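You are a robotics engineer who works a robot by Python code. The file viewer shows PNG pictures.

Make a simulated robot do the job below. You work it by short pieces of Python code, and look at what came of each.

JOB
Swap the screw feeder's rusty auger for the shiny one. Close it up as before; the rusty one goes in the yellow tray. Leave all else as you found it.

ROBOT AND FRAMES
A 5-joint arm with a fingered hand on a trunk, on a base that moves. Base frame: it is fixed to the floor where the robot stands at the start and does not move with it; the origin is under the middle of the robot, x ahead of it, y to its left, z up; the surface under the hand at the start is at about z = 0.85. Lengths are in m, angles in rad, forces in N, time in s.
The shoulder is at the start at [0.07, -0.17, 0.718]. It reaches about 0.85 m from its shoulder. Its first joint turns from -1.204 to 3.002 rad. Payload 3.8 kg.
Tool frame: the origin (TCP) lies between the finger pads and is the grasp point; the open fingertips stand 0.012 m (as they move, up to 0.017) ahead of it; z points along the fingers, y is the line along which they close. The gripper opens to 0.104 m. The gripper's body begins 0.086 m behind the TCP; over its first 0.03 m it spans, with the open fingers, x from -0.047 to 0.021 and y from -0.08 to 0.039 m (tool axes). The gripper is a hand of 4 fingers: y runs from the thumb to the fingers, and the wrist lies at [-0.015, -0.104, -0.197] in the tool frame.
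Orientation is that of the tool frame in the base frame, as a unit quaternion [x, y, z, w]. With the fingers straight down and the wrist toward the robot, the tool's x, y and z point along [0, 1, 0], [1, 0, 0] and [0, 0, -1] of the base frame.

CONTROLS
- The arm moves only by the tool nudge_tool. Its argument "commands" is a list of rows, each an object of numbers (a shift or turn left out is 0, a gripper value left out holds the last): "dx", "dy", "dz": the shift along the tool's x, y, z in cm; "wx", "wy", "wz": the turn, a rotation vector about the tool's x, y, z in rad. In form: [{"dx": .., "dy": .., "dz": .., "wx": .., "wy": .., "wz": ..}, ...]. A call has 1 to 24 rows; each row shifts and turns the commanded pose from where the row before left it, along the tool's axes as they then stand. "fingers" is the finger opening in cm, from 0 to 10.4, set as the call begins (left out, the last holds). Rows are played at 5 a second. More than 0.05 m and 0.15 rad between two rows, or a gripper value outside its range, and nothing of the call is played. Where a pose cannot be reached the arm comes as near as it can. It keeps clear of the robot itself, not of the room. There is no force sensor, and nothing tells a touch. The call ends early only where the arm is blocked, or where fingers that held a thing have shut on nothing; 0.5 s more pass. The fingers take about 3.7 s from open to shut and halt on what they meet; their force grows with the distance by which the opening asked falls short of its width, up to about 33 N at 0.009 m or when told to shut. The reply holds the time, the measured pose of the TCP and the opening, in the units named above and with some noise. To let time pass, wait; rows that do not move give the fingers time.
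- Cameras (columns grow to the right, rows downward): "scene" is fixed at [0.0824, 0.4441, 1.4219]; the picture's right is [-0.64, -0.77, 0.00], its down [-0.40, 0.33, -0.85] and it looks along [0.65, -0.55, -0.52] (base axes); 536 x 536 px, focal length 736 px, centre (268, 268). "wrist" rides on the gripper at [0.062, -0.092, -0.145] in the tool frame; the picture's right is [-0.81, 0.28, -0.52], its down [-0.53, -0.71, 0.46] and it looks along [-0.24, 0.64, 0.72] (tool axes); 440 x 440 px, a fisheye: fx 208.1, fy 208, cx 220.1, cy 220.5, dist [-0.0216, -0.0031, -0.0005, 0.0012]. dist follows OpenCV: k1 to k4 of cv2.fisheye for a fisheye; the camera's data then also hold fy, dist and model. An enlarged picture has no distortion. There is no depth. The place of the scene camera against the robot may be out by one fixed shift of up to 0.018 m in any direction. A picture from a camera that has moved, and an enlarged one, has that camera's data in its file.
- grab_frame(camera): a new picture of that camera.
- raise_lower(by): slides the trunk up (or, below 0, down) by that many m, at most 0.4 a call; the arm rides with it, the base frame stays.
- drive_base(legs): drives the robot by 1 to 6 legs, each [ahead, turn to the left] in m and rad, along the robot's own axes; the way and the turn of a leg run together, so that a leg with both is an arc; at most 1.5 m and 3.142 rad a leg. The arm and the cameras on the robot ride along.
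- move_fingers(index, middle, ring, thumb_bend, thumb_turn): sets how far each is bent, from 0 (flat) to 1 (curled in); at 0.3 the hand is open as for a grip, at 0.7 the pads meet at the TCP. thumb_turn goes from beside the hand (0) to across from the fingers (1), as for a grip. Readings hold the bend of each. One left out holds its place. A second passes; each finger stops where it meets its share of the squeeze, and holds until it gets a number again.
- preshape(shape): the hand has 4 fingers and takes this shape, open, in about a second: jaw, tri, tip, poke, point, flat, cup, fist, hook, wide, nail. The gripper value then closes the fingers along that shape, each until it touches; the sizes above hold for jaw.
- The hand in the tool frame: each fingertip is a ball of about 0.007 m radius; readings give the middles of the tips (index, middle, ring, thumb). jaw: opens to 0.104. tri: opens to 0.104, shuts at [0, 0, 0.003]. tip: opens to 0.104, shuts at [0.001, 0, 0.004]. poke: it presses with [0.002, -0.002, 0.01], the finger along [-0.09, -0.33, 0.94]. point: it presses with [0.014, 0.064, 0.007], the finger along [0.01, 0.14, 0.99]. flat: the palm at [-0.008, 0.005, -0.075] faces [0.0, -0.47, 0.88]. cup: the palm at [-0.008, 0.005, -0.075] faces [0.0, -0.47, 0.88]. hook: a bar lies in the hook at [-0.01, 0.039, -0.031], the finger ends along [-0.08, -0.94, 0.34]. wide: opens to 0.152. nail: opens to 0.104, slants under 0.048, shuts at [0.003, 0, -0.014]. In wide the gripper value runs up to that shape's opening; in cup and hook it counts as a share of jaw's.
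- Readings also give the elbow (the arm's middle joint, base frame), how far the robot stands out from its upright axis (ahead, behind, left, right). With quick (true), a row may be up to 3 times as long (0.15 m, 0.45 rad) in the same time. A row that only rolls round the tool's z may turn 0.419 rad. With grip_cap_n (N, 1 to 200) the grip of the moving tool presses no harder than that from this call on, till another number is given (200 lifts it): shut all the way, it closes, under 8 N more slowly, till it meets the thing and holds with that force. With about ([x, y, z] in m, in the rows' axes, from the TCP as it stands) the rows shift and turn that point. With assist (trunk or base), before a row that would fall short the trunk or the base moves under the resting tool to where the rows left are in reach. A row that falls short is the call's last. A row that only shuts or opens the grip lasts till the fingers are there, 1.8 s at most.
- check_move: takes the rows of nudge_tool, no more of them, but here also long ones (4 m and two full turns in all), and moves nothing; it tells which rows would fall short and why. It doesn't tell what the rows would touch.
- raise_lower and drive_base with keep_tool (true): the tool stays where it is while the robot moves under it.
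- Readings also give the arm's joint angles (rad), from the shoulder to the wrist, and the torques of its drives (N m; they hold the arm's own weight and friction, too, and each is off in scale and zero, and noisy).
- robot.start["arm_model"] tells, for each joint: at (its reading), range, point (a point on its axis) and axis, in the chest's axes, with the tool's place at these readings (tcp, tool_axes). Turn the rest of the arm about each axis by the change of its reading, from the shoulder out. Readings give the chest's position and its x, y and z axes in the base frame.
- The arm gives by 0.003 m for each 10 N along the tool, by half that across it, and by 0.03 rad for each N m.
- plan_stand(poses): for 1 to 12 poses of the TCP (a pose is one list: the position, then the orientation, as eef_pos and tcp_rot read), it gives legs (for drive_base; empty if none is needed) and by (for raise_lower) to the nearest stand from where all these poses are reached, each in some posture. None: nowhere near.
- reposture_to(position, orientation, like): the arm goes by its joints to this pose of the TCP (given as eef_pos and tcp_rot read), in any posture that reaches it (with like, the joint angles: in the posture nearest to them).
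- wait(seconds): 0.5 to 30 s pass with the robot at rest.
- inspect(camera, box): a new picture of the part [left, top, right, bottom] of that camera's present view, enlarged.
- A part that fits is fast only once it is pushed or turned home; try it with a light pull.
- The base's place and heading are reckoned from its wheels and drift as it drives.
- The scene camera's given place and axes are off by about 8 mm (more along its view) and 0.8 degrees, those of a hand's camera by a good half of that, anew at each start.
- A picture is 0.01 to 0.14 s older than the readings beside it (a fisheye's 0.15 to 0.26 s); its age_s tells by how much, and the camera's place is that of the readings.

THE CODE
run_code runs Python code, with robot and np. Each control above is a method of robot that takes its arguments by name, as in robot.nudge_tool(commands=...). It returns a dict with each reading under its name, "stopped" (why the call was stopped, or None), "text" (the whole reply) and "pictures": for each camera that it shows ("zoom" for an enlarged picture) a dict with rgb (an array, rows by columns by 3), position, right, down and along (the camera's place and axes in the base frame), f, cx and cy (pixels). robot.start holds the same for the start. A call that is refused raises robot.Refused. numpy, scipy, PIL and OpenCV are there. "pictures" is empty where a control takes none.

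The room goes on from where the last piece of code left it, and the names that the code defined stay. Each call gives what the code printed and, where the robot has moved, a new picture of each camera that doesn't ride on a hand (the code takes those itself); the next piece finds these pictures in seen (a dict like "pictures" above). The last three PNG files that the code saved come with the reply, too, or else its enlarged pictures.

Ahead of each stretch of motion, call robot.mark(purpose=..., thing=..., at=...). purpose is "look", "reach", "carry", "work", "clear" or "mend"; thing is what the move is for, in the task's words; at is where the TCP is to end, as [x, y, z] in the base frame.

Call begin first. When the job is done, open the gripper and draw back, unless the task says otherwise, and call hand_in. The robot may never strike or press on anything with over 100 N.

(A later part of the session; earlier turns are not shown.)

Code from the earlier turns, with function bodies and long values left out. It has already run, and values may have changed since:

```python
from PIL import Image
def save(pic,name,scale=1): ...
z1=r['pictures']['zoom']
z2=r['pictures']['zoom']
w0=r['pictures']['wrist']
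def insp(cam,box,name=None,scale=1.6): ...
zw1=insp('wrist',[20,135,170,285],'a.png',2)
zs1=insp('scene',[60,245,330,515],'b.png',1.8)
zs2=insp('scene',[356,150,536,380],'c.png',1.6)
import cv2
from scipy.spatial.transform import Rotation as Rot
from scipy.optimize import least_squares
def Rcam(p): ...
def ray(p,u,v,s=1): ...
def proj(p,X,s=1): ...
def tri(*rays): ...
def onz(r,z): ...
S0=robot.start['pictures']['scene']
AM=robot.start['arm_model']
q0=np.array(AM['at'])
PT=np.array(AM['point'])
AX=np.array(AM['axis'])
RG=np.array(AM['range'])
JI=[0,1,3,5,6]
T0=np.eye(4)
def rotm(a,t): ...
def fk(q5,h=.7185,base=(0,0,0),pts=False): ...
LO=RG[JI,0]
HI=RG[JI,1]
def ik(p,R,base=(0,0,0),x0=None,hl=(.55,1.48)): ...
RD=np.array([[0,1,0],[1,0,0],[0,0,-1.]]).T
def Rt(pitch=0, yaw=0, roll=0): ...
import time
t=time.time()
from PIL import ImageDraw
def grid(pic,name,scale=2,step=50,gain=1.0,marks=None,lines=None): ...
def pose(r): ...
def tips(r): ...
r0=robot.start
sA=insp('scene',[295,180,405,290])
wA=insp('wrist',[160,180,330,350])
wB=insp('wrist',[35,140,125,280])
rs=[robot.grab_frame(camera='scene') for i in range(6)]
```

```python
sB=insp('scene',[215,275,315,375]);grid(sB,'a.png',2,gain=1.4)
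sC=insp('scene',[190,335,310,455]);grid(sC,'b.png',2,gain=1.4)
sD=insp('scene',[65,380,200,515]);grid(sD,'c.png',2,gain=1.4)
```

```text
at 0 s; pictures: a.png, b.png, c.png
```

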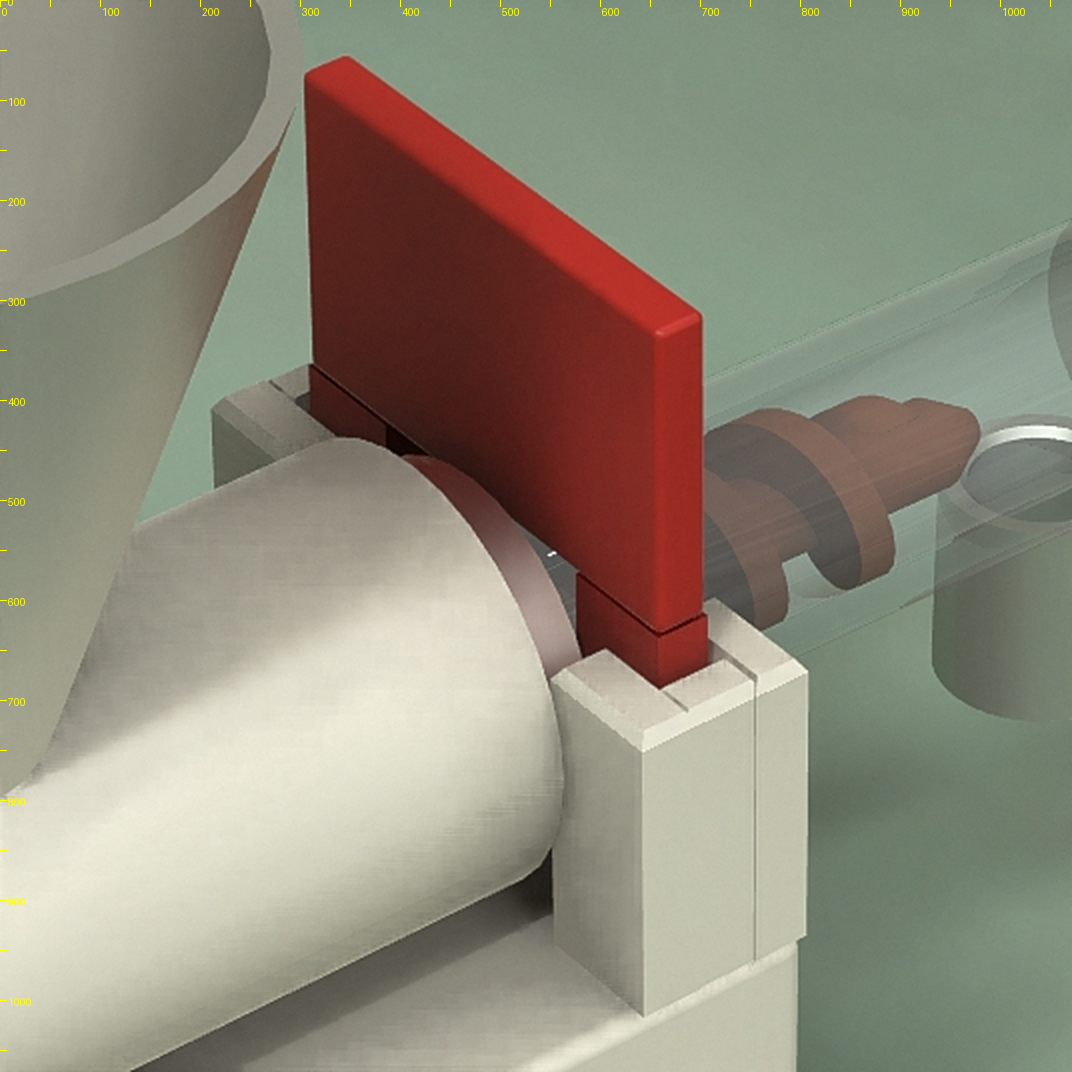

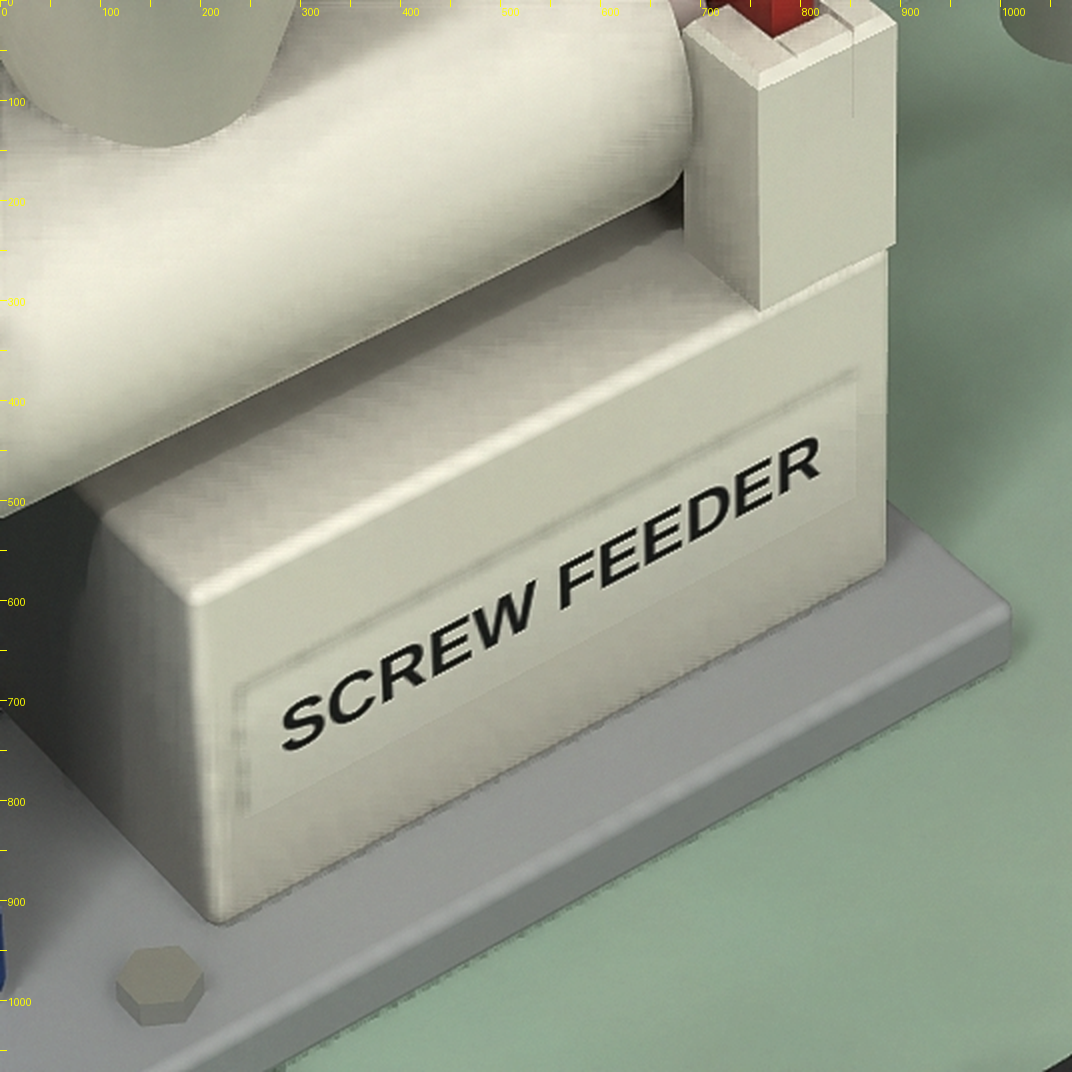

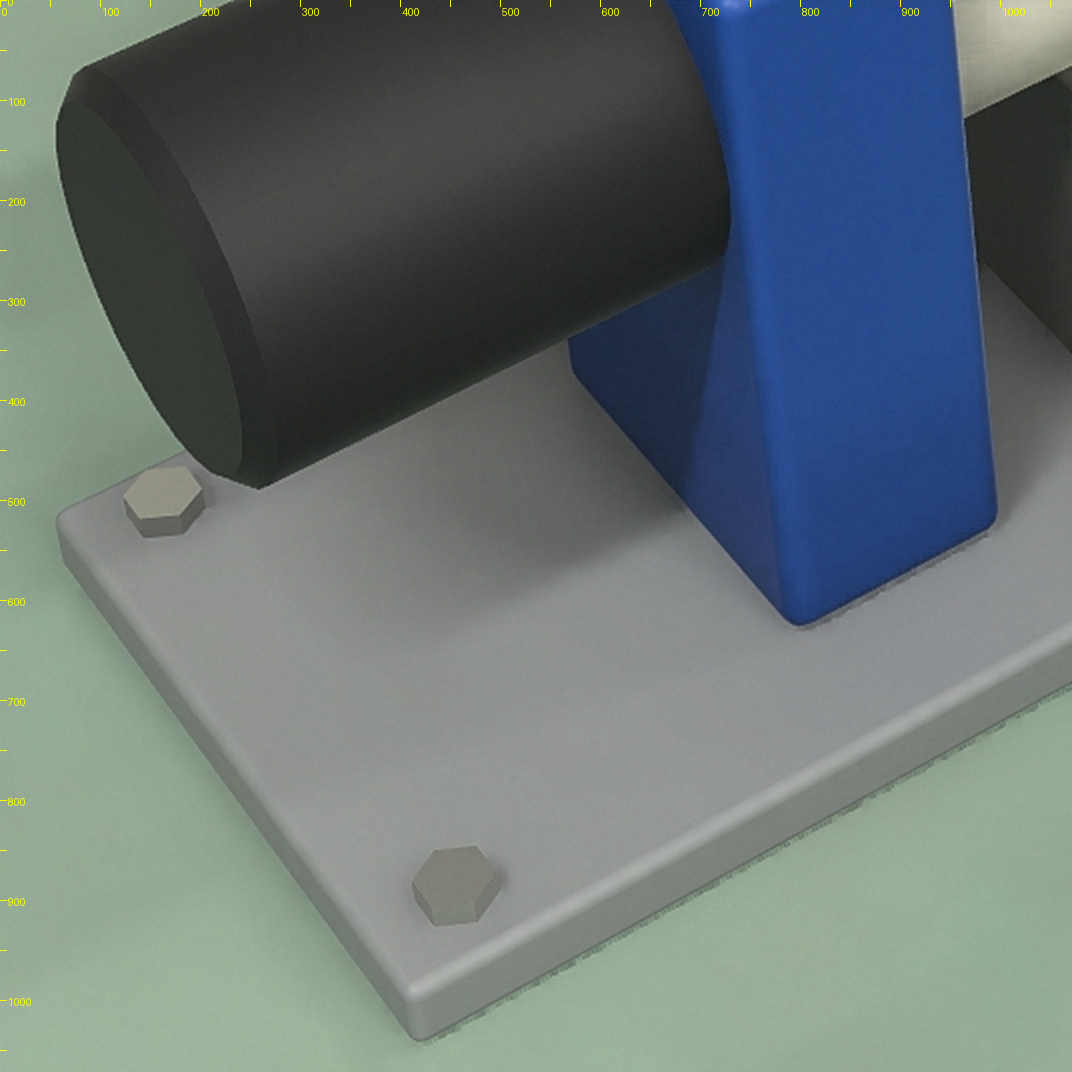

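```python
PAR={};OBS=[];EXTRA=[]
def par(n,v,s): PAR[n]=[v,v,s]
for n,v,s in [('fx',.585,.05),('fy',.03,.05),('psi',-.04,.2),('cx',0,.0005),('cy',0,.0005),('cw',.029,.01),('ct',.003,.003),('ci',.016,.01),('zb',.95,.05),('zt',.985,.05),('pw',.035,.01),('pb',.01,.01),('pi',.02,.01),('pz',.945,.05),('bz',.91,.05),('lw',.05,.02),('lf',-.018,.02),('lb',.21,.05),('lt',.858,.02),('tz',.85,.003),('kb',.09,.05),('bu',.04,.02),('bv1',.1,.05),('bv2',.2,.05),('bt',.861,.02)]: par(n,v,s)
for i in range(3):
    par(f'sp{i}',0,.012);par(f'sr{i}',0,.011);par(f'wp{i}',0,.003 if i<2 else .006);par(f'wr{i}',0,.006)
    par(f'ft{i}',0,.001);par(f'th{i}',0,.0015)
def vec(P,n): return np.array([P[n+str(i)] for i in range(3)])
def rv(w): return Rot.from_rotvec(w).as_matrix()
def cor(pic,P=None,view=None):
    if P is None: P={k:v[0] for k,v in PAR.items()}
    q=dict(pic);R=Rcam(pic);sc=np.linalg.norm(np.array(pic['position'])-S0['position'])<1e-3
    c='s' if sc else 'w'
    pos=np.array(pic['position'])+R@vec(P,c+'p');R=R@rv(vec(P,c+'r'))
    if view and not sc: pos=pos+vec(P,view+'p');R=rv(vec(P,view+'r'))@R
    q['position']=pos;q['right'],q['down'],q['along']=R.T;return q
def env(P):
    E=dict(P);Rz=rotm([0,0,1],P['psi']);E['np']=np
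    E['F']=lambda u,v,z:np.array([P['fx'],P['fy'],0])+Rz@np.array([u,v,z])
    E['TIP']=lambda r,i:(lambda p,R:p+R@(np.array(READ[r]['fingertips'][i])+vec(P,'th' if i==3 else 'ft'))+vec(P,r+'p'))(*pose(READ[r]))
    E['V']=lambda n:vec(P,n)
    E['TOOL']=lambda r,x:(lambda p,R:p+R@np.array(x)+vec(P,r+'p'))(*pose(READ[r]))
    E['rv']=rv
    return E
READ={}
def newview(n,r,sp=.0005,sr=.0015):
    READ[n]=r
    for i in range(3): par(f'{n}p{i}',0,sp);par(f'{n}r{i}',0,sr)
def obs(pic,s,view,L,sig=2.):
    for e,u,v in L: OBS.append((pic,s,view,e,compile(e,'e','eval'),np.array([u,v],float),sig))
def solve(show=True,only=None):
    names=list(PAR) if only is None else only
    base={k:v[0] for k,v in PAR.items()}
    def f(x):
        P=dict(base);P.update(zip(names,x));E=env(P);out=[];C={}
        for pic,s,view,e,c,uv,sig in OBS:
            if id(pic) not in C: C[id(pic)]=cor(pic,P,view)
            out.extend((proj(C[id(pic)],eval(c,E),s)[0]-uv)/sig)
        out.extend((P[n]-PAR[n][1])/PAR[n][2] for n in names)
        return np.array(out)
    s=least_squares(f,[PAR[n][0] for n in names],x_scale=[PAR[n][2] for n in names],loss='soft_l1',f_scale=2.,max_nfev=25)
    sd=np.sqrt(np.diag(np.linalg.inv(s.jac.T@s.jac)))
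    for n,v in zip(names,s.x): PAR[n][0]=v
    if show:
        print('; '.join(f'{n}={v:.4f}±{e:.4f}' for n,v,e in zip(names,s.x,sd) if not (n[0]=='v' and n[1].isdigit())))
        for o,r in zip(OBS,s.fun[:2*len(OBS)].reshape(-1,2)):
            if np.abs(r).max()>2: print('  res',o[2],o[3],r*o[6])
        print('rms',np.sqrt(np.mean(s.fun**2)))
newview('v0',r0)
obs(sB,2,'v0',[('F(cx-cw,cy+ct,zb)',659,635),('F(cx-cw,cy-ct,zb)',706,614),('F(cx-ci,cy+ct,zb)',577,573),('F(cx+cw,cy+ct,zb)',309,365),('F(cx+ci,cy+ct,zb)',386,425),
 ('F(-pw,pb,pz)',642,751),('F(-pw,-pb,pz)',808,671),('F(-pi,pb,pz)',551,680),('F(-pw,pb,bz)',645,1018),('F(-pw,-pb,bz)',806,936),('F(-pi,pb,bz)',555,945),('F(pw,pb,pz)',211,410)])
obs(sB,2,'v0',[('F(cx+cw,cy+ct,zt)',302,72),('F(cx+cw,cy-ct,zt)',348,53),('F(cx-cw,cy+ct,zt)',657,335),('F(cx-cw,cy-ct,zt)',705,314)],3)
obs(sC,2,'v0',[('F(-lw,lf,lt)',1016,607),('F(-lw,lf,tz)',1015,661),('F(-pw,-pb,lt)',891,567),('F(-pw,kb,lt)',217,929),('F(-bu,bv1,bt)',160,977)],3)
obs(sD,2,'v0',[('F(-lw,lb,lt)',413,997),('F(-lw,lb,tz)',419,1046),('F(lw,lb,lt)',53,514),('F(lw,lb,tz)',60,560),('F(-bu,bv2,bt)',453,877),('F(bu,bv2,bt)',163,493)],3)
obs(wB,2.4,'v0',[('F(cx-cw,cy+ct,zb)',374,586),('F(cx-cw,cy-ct,zb)',425,609),('F(cx-ci,cy-ct,zb)',520,546),('F(cx+cw,cy-ct,zb)',777,375),('F(cx+ci,cy-ct,zb)',708,420),
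 ('F(-pw,pb,pz)',268,611),('F(-pw,-pb,pz)',433,700),('F(-pi,-pb,pz)',539,624),('F(-pw,-pb,bz)',487,785),('F(-pi,-pb,bz)',573,714),('F(pw,-pb,pz)',846,401),('F(pi,-pb,pz)',780,446)])
obs(wB,2.4,'v0',[('F(cx-cw,cy+ct,zt)',279,418),('F(cx-cw,cy-ct,zt)',337,449),('F(cx+cw,cy+ct,zt)',737,187),('F(cx+cw,cy-ct,zt)',777,214),('F(-lw,lf,lt)',522,974),('F(-pw,-pb,lt)',540,877)],3)
obs(zw1,2,'v0',[('F(-bu,bv1,bt)',43,456)],3)
obs(sA,2,'v0',[('TIP("v0",0)',138,520),('TIP("v0",1)',238,484),('TIP("v0",2)',329,411),('TIP("v0",3)',887,872)],5)
obs(wA,2,'v0',[('TIP("v0",0)',339,137),('TIP("v0",1)',392,173),('TIP("v0",2)',453,198),('TIP("v0",3)',198,662)],4)
solve()
```

```text
fx=0.5779±0.0015; fy=0.0369±0.0017; psi=-0.0539±0.0053; cx=0.0001±0.0002; cy=-0.0003±0.0001; cw=0.0289±0.0003; ct=0.0029±0.0001; ci=0.0157±0.0002; zb=0.9508±0.0013; zt=0.9866±0.0012; pw=0.0360±0.0004; pb=0.0103±0.0001; pi=0.0215±0.0003; pz=0.9448±0.0013; bz=0.9115±0.0014; lw=0.0500±0.0005; lf=-0.0190±0.0004; lb=0.2111±0.0021; lt=0.8590±0.0018; tz=0.8499±0.0018; kb=0.0904±0.0010; bu=0.0401±0.0005; bv1=0.1012±0.0011; bv2=0.1996±0.0020; bt=0.8625±0.0018; sp0=-0.0027±0.0044; sr0=-0.0109±0.0026; wp0=-0.0004±0.0010; wr0=-0.0004±0.0037; ft0=0.0003±0.0009; th0=-0.0002±0.0011; sp1=0.0026±0.0024; sr1=0.0057±0.0048; wp1=0.0038±0.0012; wr1=-0.0014±0.0033; ft1=0.0003±0.0009; th1=-0.0005±0.0012; sp2=0.0046±0.0084; sr2=0.0131±0.0032; wp2=0.0130±0.0022; wr2=-0.0025±0.0043; ft2=-0.0003±0.0009; th2=-0.0003±0.0011
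  res v0 F(-lw,lf,lt) [-3.9492 -6.553 ]
  res v0 TIP("v0",0) [10.6962  0.8905]
rms 0.6066766859875147
at 0 s; pictures: none, as the robot has not moved
```

```python
def cur(): return env({k:v[0] for k,v in PAR.items()})
E=cur();F=E['F']
def circ(v,r,z,u=0,n=40,F_=None):
    F_=F_ or cur()['F'];return [F_(u+r*np.cos(t),v,z+r*np.sin(t)) for t in np.linspace(0,2*np.pi,n)]
def toF(X): E=cur();return rotm([0,0,1],-E['psi'])@(np.array(X)-[E['fx'],E['fy'],0])
for n,a,b in [('tip',(566,397),(711,573)),('cap',(680,338),(795,618)),('spout top',(606,424),(736,610))]:
    X,e=tri(ray(cor(z1),*a,1.6),ray(cor(zw1,view='v0'),*b,2));print(n,X,toF(X),e)
sE=insp('scene',[245,270,345,370]);grid(cor(sE),'a.png',2,gain=1.4,lines=[circ(-.088,.0125,.935),circ(.012,.0215,.935),circ(.006,.018,.935)])
sF=insp('scene',[275,425,365,515]);grid(sF,'b.png',2,gain=2.0)
sG=insp('scene',[190,446,280,536]);grid(sG,'c.png',2,gain=2.0)
```

```text
tip [ 0.5746 -0.0239  0.9314] [-0.     -0.0609  0.9314] [0.0009, 0.0009]
cap [ 0.5747 -0.0509  0.9312] [ 0.0015 -0.0878  0.9312] [0.0011, 0.0011]
spout top [ 0.5737 -0.0344  0.9204] [-0.0003 -0.0714  0.9204] [0.0003, 0.0003]
at 0 s; pictures: a.png, b.png, c.png
```

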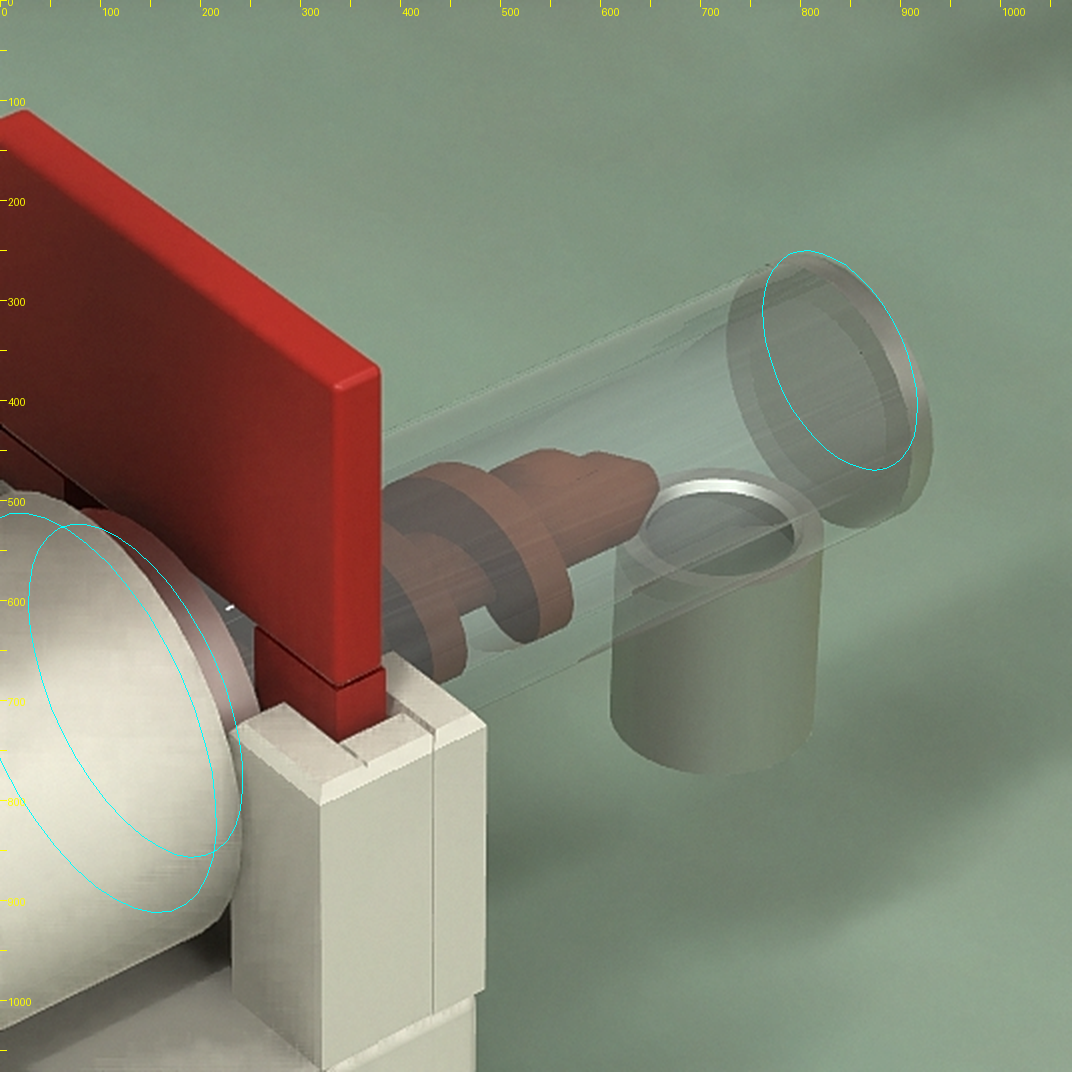

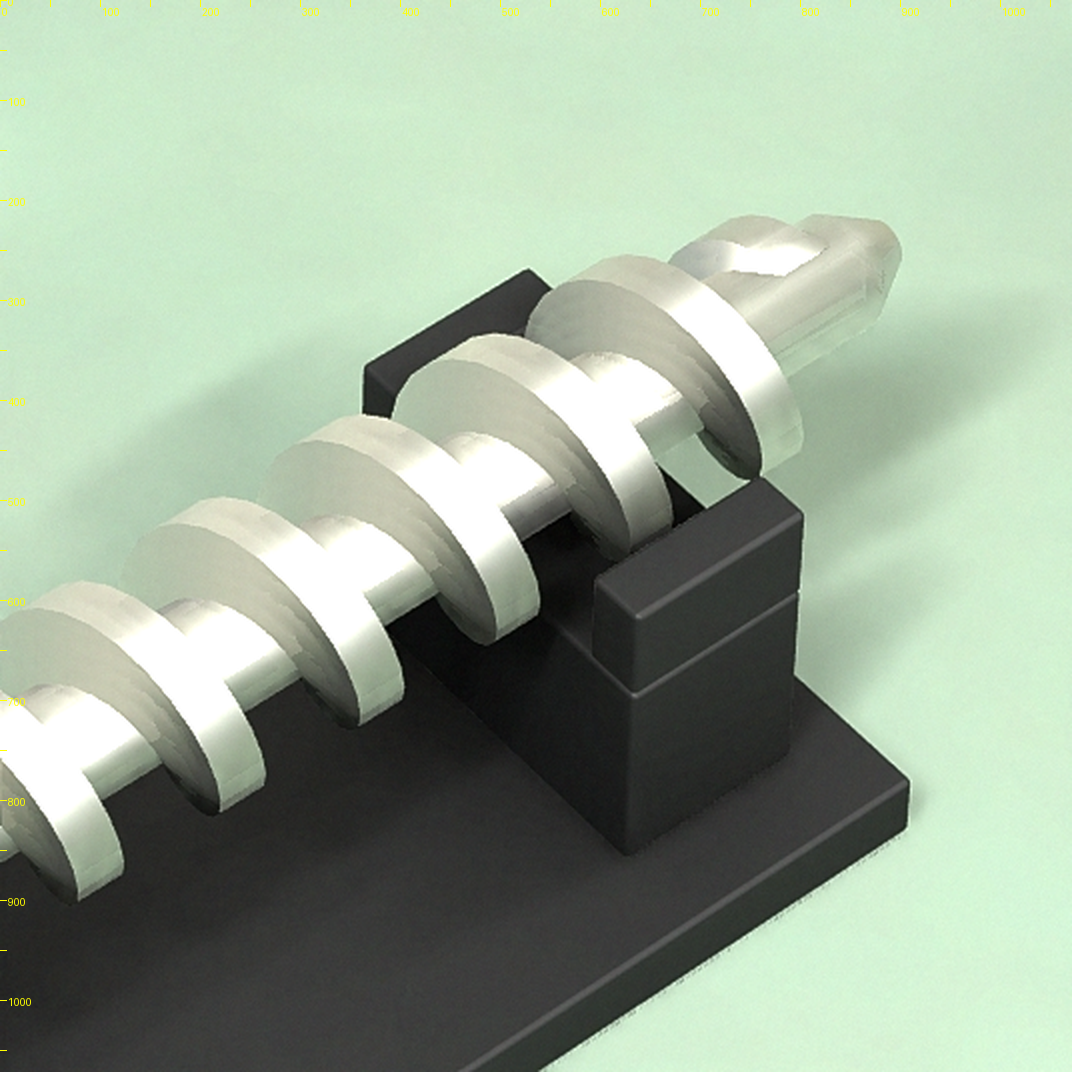

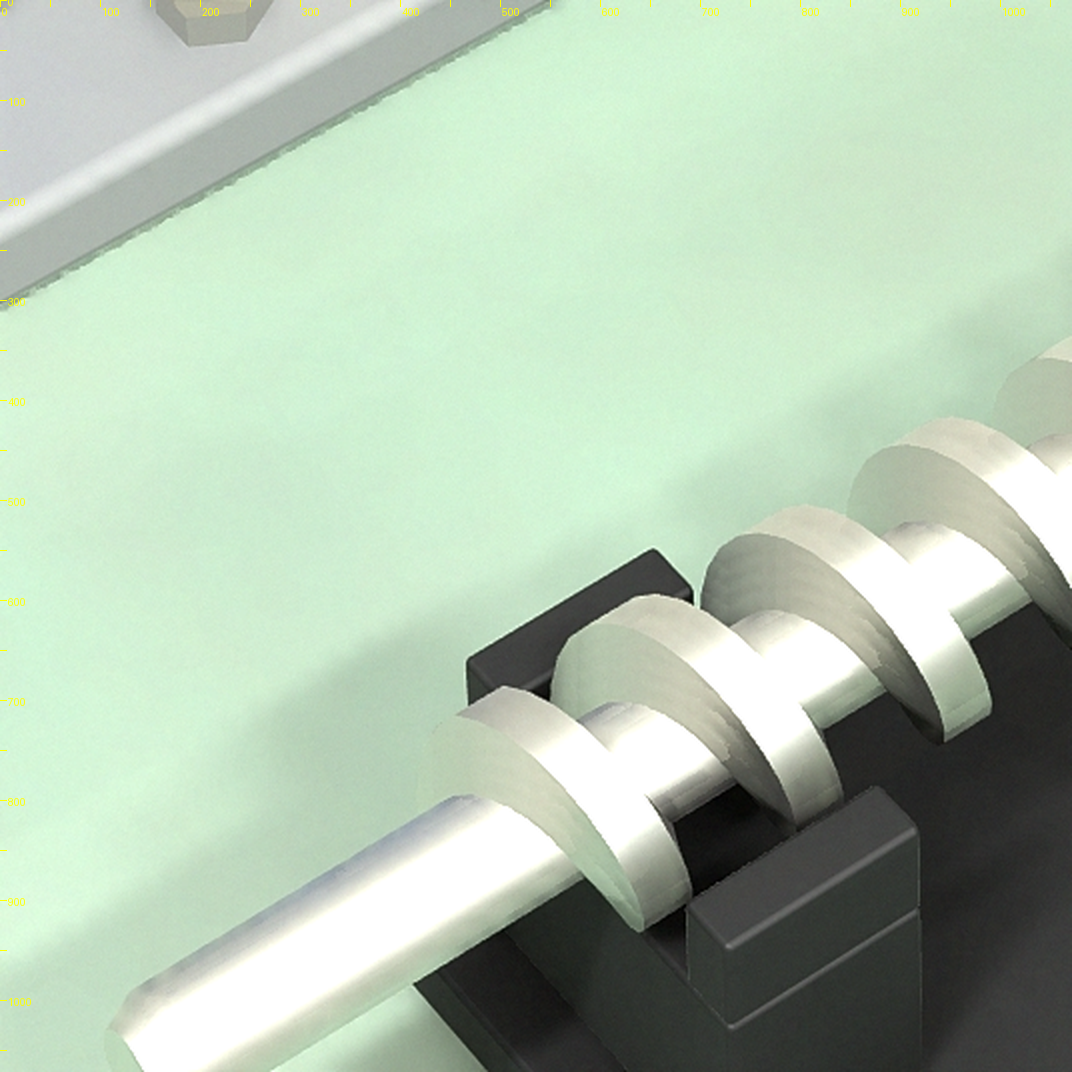

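```python
for n,v,s in [('gx',.44,.05),('gy',.11,.05),('gpsi',-.04,.2),('gw',.025,.02),('gl',.06,.03),('gt',.855,.01),('gs',.875,.02),('gc',.883,.02),('gsw',.02,.01),('gsi',.014,.01),('gv0',.035,.02),('gv1',.052,.02)]: par(n,v,s)
_env=env
def env(P):
    E=_env(P);Rg=rotm([0,0,1],P['gpsi']);E['G']=lambda u,v,z:np.array([P['gx'],P['gy'],0])+Rg@np.array([u,v,z]);return E
obs(sF,2,'v0',[('G(-gw,-gl,gt)',910,780),('G(-gw,-gl,tz)',908,828),('G(-gsw,-gv0,gc)',637,615),('G(-gsw,-gv1,gc)',804,514),('G(-gsi,-gv0,gc)',594,579),('G(-gsi,-gv1,gc)',762,476),('G(-gsw,-gv0,gs)',634,695),('G(-gsw,-gv1,gs)',800,592),('G(-gsw,-gv0,gt)',628,857),('G(-gsw,-gv1,gt)',790,753),('G(gsw,-gv0,gc)',362,368),('G(gsw,-gv1,gc)',529,267)])
obs(sG,2,'v0',[('G(-gsw,gv1,gc)',729,948),('G(-gsw,gv0,gc)',920,829),('G(-gsi,gv1,gc)',686,903),('G(-gsi,gv0,gc)',877,785),('G(gsw,gv1,gc)',465,660),('G(gsw,gv0,gc)',654,548),('G(-gsw,gv1,gs)',731,1028)])
solve()
E=cur();F=E['F'];G=E['G']
def toG(X): E=cur();return rotm([0,0,1],-E['gpsi'])@(np.array(X)-[E['gx'],E['gy'],0])
def onplane(r,p0,n): o,d=r;return o+d*((np.array(p0)-o)@n)/(d@n)
nG=G(1,0,0)-G(0,0,0);nF=F(1,0,0)-F(0,0,0)
print('nose',toG(onplane(ray(cor(sF),888,243,2),G(0,0,0),nG)),'shank end',toG(onplane(ray(cor(sG),132,1062,2),G(0,0,0),nG)))
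print('spout bottom',toF(onplane(ray(cor(sE),713,712,2),F(0,0,0),nF)))
za=E['gs']+.011
grid(cor(z2),'a.png',2,gain=1.4,lines=[circ(v,r,za,F_=G) for v,r in[(-.067,.005),(-.05,.011),(0,.011),(.045,.011),(.08,.005)]])
hc=lambda v,r,z:[F(r*np.cos(t),v+r*np.sin(t),z) for t in np.linspace(0,6.29,40)]
grid(cor(sE),'b.png',2,gain=1.4,lines=[circ(-.086,.015,.9315),circ(.0115,.024,.9335),circ(.006,.021,.9335),hc(-.0714,.011,.897)])
grid(cor(zs1),'c.png',2,gain=1.4,lines=[hc(.057,.036,1.018),circ(.11,.024,.9335),circ(.2,.024,.9335)])
```

```text
fx=0.5780±0.0015; fy=0.0369±0.0017; psi=-0.0541±0.0053; cx=0.0000±0.0002; cy=-0.0003±0.0001; cw=0.0289±0.0003; ct=0.0029±0.0001; ci=0.0158±0.0002; zb=0.9508±0.0012; zt=0.9865±0.0012; pw=0.0360±0.0004; pb=0.0103±0.0001; pi=0.0215±0.0003; pz=0.9447±0.0012; bz=0.9114±0.0014; lw=0.0500±0.0005; lf=-0.0190±0.0004; lb=0.2111±0.0021; lt=0.8590±0.0017; tz=0.8499±0.0018; kb=0.0904±0.0010; bu=0.0402±0.0005; bv1=0.1013±0.0011; bv2=0.1996±0.0020; bt=0.8625±0.0017; sp0=-0.0023±0.0043; sr0=-0.0098±0.0022; wp0=-0.0004±0.0010; wr0=-0.0002±0.0037; ft0=0.0003±0.0009; th0=-0.0002±0.0011; sp1=0.0035±0.0021; sr1=0.0051±0.0047; wp1=0.0038±0.0012; wr1=-0.0015±0.0033; ft1=0.0003±0.0009; th1=-0.0005±0.0012; sp2=0.0046±0.0083; sr2=0.0137±0.0031; wp2=0.0130±0.0022; wr2=-0.0022±0.0043; ft2=-0.0003±0.0009; th2=-0.0002±0.0011; gx=0.4368±0.0023; gy=0.1264±0.0026; gpsi=-0.0550±0.0054; gw=0.0251±0.0003; gl=0.0598±0.0006; gt=0.8556±0.0018; gs=0.8744±0.0017; gc=0.8832±0.0016; gsw=0.0169±0.0002; gsi=0.0117±0.0002; gv0=0.0363±0.0004; gv1=0.0540±0.0005
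  res v0 F(-pw,kb,lt) [2.4772 6.0047]
  res v0 F(-lw,lf,lt) [-4.3335 -6.7236]
  res v0 TIP("v0",0) [10.8722  1.0808]
rms 0.5707972748645629
nose [-0.     -0.0785  0.8843] shank end [-0.      0.095   0.8857]
spout bottom [-0.     -0.0714  0.8959]
at 0 s; pictures: a.png, b.png, c.png
```

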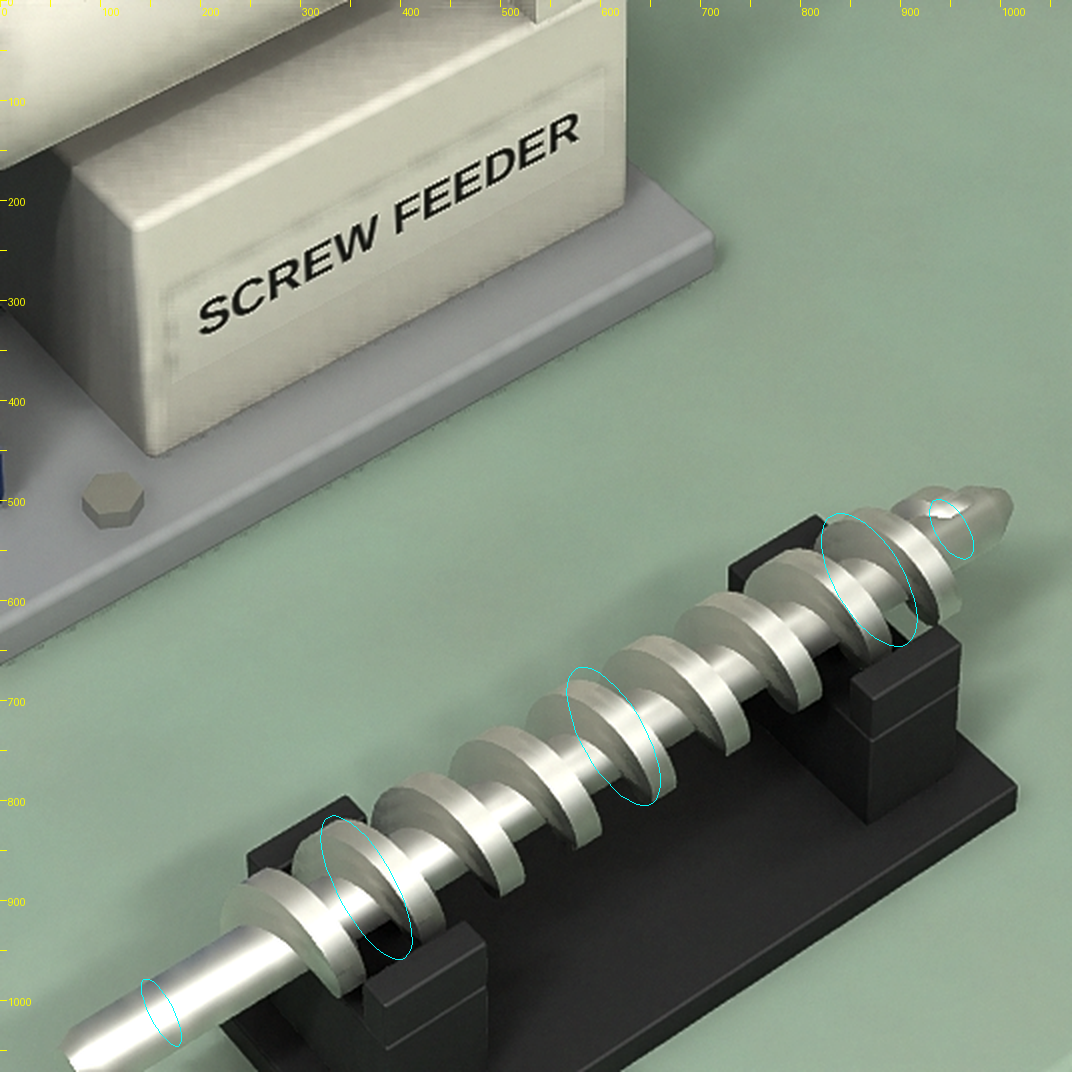

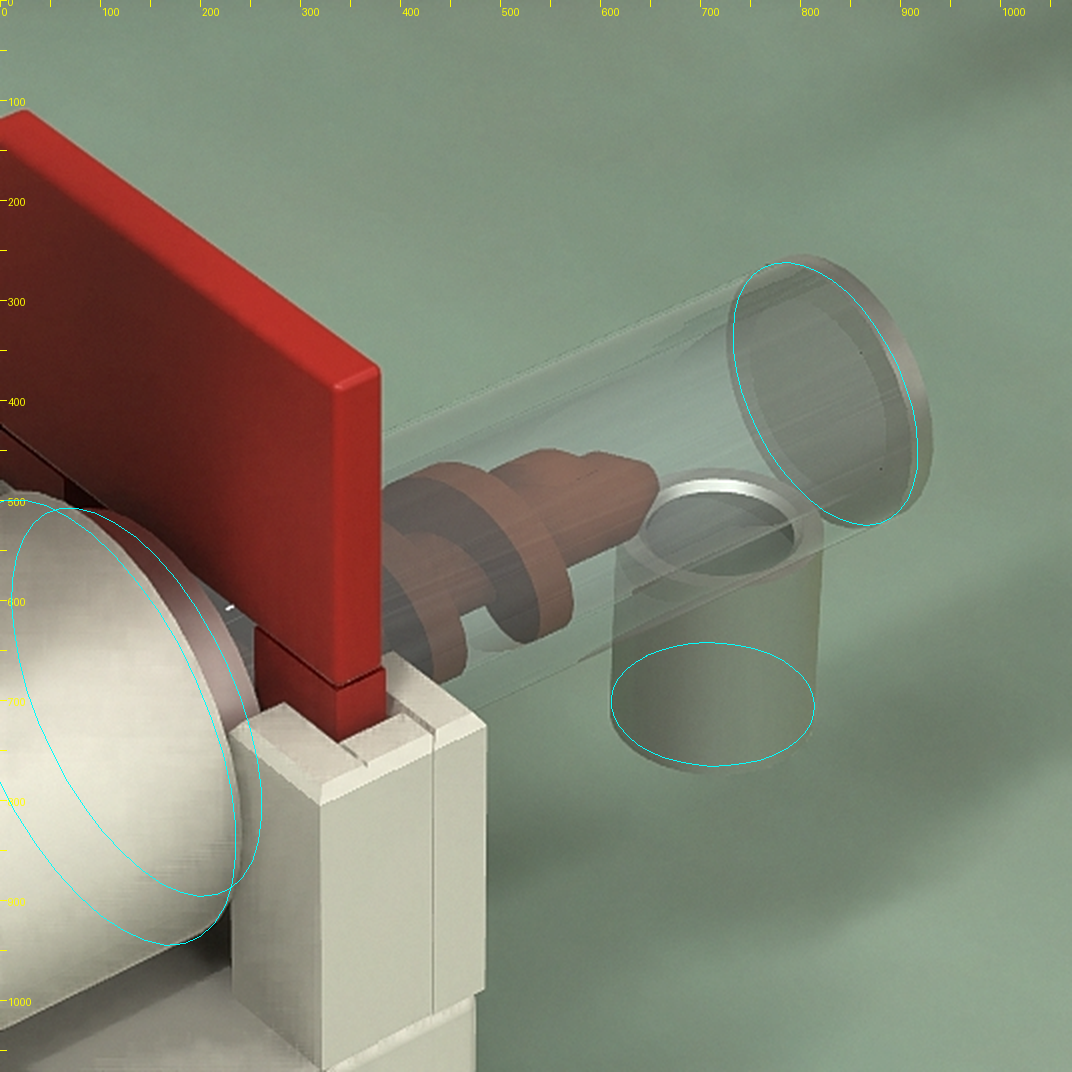

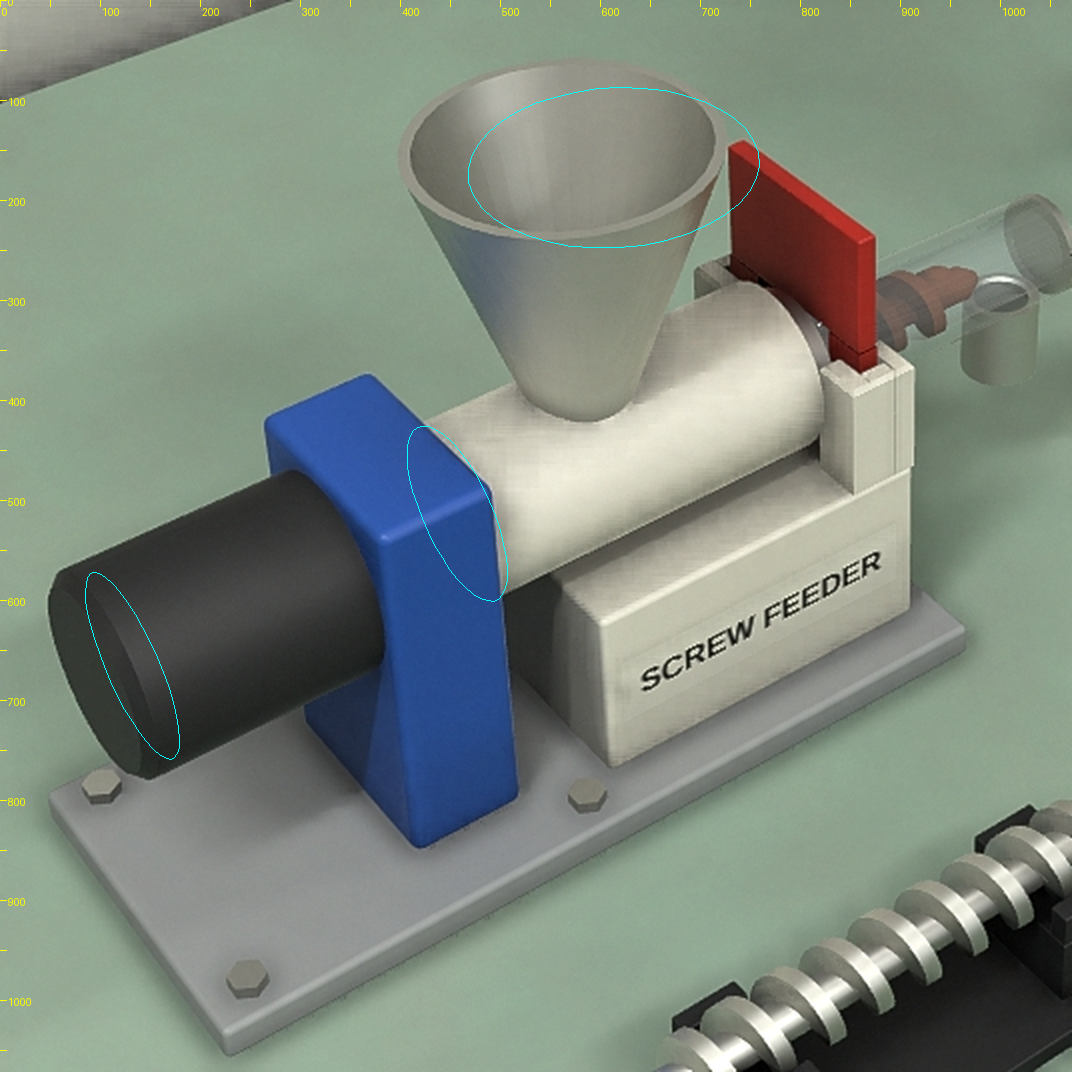

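```python
sH=insp('scene',[340,380,536,536]);grid(sH,'a.png',2,gain=1.3)
for uv in [(358,535),(530,420)]: print('table edge',onz(ray(cor(S0),*uv),.85))
for uv in [(353,745),(580,860),(630,752),(478,632)]: print('tray',onz(ray(cor(w0),*uv,2),.876))
print(tri(ray(cor(w0),353,745,2),ray(cor(zs2),483,733,1.6)),onz(ray(cor(zs2),303,535,1.6),.876))
def axdir(yaw,roll=0): return np.array([-np.sin(yaw)*np.cos(roll),np.cos(yaw)*np.cos(roll),np.sin(roll)])
def ypr(R):
    x=R[:,0];yaw=np.arctan2(-x[0],x[1]);roll=np.arcsin(x[2])
    M=(rotm([0,0,1],yaw)@rotm([1,0,0],roll)).T@R
    return np.array([np.arctan2(M[0,2],-M[2,2]),yaw,roll])
def ik5(p,ax,h,base=(0,0,0),x0=None,pt=(0,0,0),at=(1,0,0),w=.2):
    if x0 is None: x0=np.array([2.25,-.2,.2,-1.8,.2])
    def f(x):
        T=fk(x,h,base);return np.r_[T[:3,3]+T[:3,:3]@np.array(pt)-p,w*(T[:3,:3]@np.array(at)-ax)]
    s=least_squares(f,np.clip(x0,LO+.011,HI-.011),bounds=(LO+.01,HI-.01),xtol=1e-9,ftol=1e-9,max_nfev=80)
    return s.x,np.linalg.norm(s.fun)
def clear_table(q,h,base=(0,0,0)):
    T,P=fk(q,h,base,pts=True);pts=[P[1]+(P[2]-P[1])*t for t in np.linspace(0,1,15)]+[P[2]+(P[3]-P[2])*t for t in np.linspace(0,1,15)]
    return min(np.hypot(max(0,.366+.054*p[1]-p[0]),max(0,p[2]-.85,.81-p[2])) for p in pts)
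psi=E['psi']
for base in [(0,0,0),(-.03,0,-.054)]:
  for h in [.62,.65,.68]:
    print(base,h)
    for v in [-.028,-.06,-.09,-.12,-.16]:
        q,e=ik5(F(0,v,.937),axdir(psi),h,base);print('  ',v,q,round(e,4),np.degrees(ypr(fk(q,h,base)[:3,:3])).round(1),round(clear_table(q,h,base),3))
  for pitch in [-5,0,5]:
    x,e=ik(F(0,0,.976),Rt(np.radians(pitch),psi),base);print(' clip',pitch,x,round(e,4))
```

```text
table edge [0.3715 0.0974 0.85  ]
table edge [ 0.3523 -0.1522  0.85  ]
tray [ 0.485  -0.1419  0.876 ]
tray [ 0.4085 -0.3744  0.876 ]
tray [ 0.5218 -0.4088  0.876 ]
tray [ 0.5867 -0.2007  0.876 ]
(array([ 0.4829, -0.1445,  0.8767]), [0.0034, 0.0034]) [ 0.5946 -0.1908  0.876 ]
(0, 0, 0) 0.62
   -0.028 [ 2.4835 -0.266   0.0449 -1.6551  0.3015] 0.0064 [13.1 -1.8  1.2] 0.118
   -0.06 [ 2.4827 -0.2157  0.0449 -1.6915  0.2519] 0.0049 [11.  -2.1  0.9] 0.117
   -0.09 [ 2.482  -0.1674  0.0449 -1.7205  0.2043] 0.0044 [ 9.3 -2.2  0.9] 0.117
   -0.12 [ 2.4816 -0.1182  0.0449 -1.744   0.1558] 0.0046 [ 7.9 -2.2  0.9] 0.116
   -0.16 [ 2.4818 -0.0515  0.0449 -1.7656  0.0902] 0.0059 [ 6.6 -1.9  1.2] 0.115
(0, 0, 0) 0.65
   -0.028 [ 2.4438 -0.2725  0.0449 -1.7179  0.3102] 0.0021 [ 7.4 -2.7  0.4] 0.124
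   -0.06 [ 2.4419 -0.221   0.0449 -1.7561  0.2592] 0.0011 [ 5.1 -2.9  0.2] 0.123
   -0.09 [ 2.4402 -0.1714  0.0449 -1.7868  0.2104] 0.0012 [ 3.2 -2.9  0.3] 0.122
   -0.12 [ 2.4388 -0.121   0.0449 -1.8117  0.161 ] 0.0021 [ 1.6 -2.7  0.5] 0.121
   -0.16 [ 2.438  -0.0527  0.0449 -1.8349  0.0945] 0.0042 [ 0.1 -2.4  1. ] 0.12
(0, 0, 0) 0.68
   -0.028 [ 2.3525 -0.2745  0.1433 -1.837   0.3152] 0.0 [ 1.  -3.1  0. ] 0.115
   -0.06 [ 2.3279 -0.2212  0.1896 -1.9033  0.2631] 0.0 [-1.6 -3.1 -0. ] 0.106
   -0.09 [ 2.3262 -0.1715  0.1888 -1.9344  0.2142] 0.0 [-3.6 -3.1 -0. ] 0.104
   -0.12 [ 2.3643 -0.1223  0.1036 -1.9108  0.1649] 0.0 [-4.9 -3.1 -0. ] 0.115
   -0.16 [ 2.3903 -0.0537  0.0449 -1.8988  0.098 ] 0.0025 [-6.2 -2.7  0.6] 0.122
 clip -5 [ 2.2144 -0.3219  0.2918 -1.9529  0.3667  0.7627] 0.0
 clip 0 [ 2.3136 -0.3212  0.1722 -1.846   0.3629  0.7368] 0.0
 clip 5 [ 2.4113 -0.3227  0.0408 -1.7257  0.361   0.7148] 0.0
(-0.03, 0, -0.054) 0.62
   -0.028 [ 2.4503 -0.3057  0.0449 -1.5026  0.3052] 0.0071 [19.6 -1.5  1.1] 0.13
   -0.06 [ 2.4494 -0.2582  0.0449 -1.5379  0.2582] 0.0041 [17.7 -2.2  0.7] 0.13
   -0.09 [ 2.4484 -0.2126  0.0449 -1.5663  0.2127] 0.0021 [16.1 -2.6  0.4] 0.13
   -0.12 [ 2.4474 -0.166   0.0449 -1.5897  0.1661] 0.0009 [14.7 -2.9  0.2] 0.13
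   -0.16 [ 2.4462 -0.1027  0.0449 -1.6123  0.1029] 0.0001 [13.3 -3.1  0. ] 0.129
(-0.03, 0, -0.054) 0.65
   -0.028 [ 2.4147 -0.3132  0.0449 -1.5641  0.3135] 0.0033 [14.2 -2.4  0.6] 0.137
   -0.06 [ 2.413  -0.2645  0.0449 -1.6006  0.2647] 0.0008 [12.1 -2.9  0.2] 0.137
   -0.09 [ 2.392  -0.2164  0.0853 -1.656   0.2165] 0.0 [10.1 -3.1  0. ] 0.131
   -0.12 [ 2.3619 -0.1675  0.1463 -1.717   0.1676] 0.0 [ 8.3 -3.1  0. ] 0.122
   -0.16 [ 2.336  -0.103   0.1995 -1.77    0.1031] 0.0 [ 6.9 -3.1  0. ] 0.114
(-0.03, 0, -0.054) 0.68
   -0.028 [ 2.37   -0.3195  0.0563 -1.6271  0.3197] 0.0 [ 8.8 -3.1  0. ] 0.143
   -0.06 [ 2.3195 -0.266   0.156  -1.7267  0.2661] 0.0 [ 5.9 -3.1  0. ] 0.128
   -0.09 [ 2.2853 -0.2171  0.2246 -1.7953  0.2172] 0.0 [ 3.9 -3.1  0. ] 0.117
   -0.12 [ 2.2603 -0.1686  0.2756 -1.8461  0.1687] 0.0 [ 2.5 -3.1  0. ] 0.109
   -0.16 [ 2.2382 -0.1039  0.3213 -1.8916  0.104 ] 0.0 [ 1.3 -3.1  0. ] 0.1
 clip -5 [ 2.1292 -0.3697  0.2802 -1.8508  0.3698  0.8078] 0.0
 clip 0 [ 2.2165 -0.3678  0.1977 -1.7685  0.3679  0.7783] 0.0
 clip 5 [ 2.3038 -0.367   0.1017 -1.6725  0.3671  0.7518] 0.0
at 0 s; pictures: a.png
```

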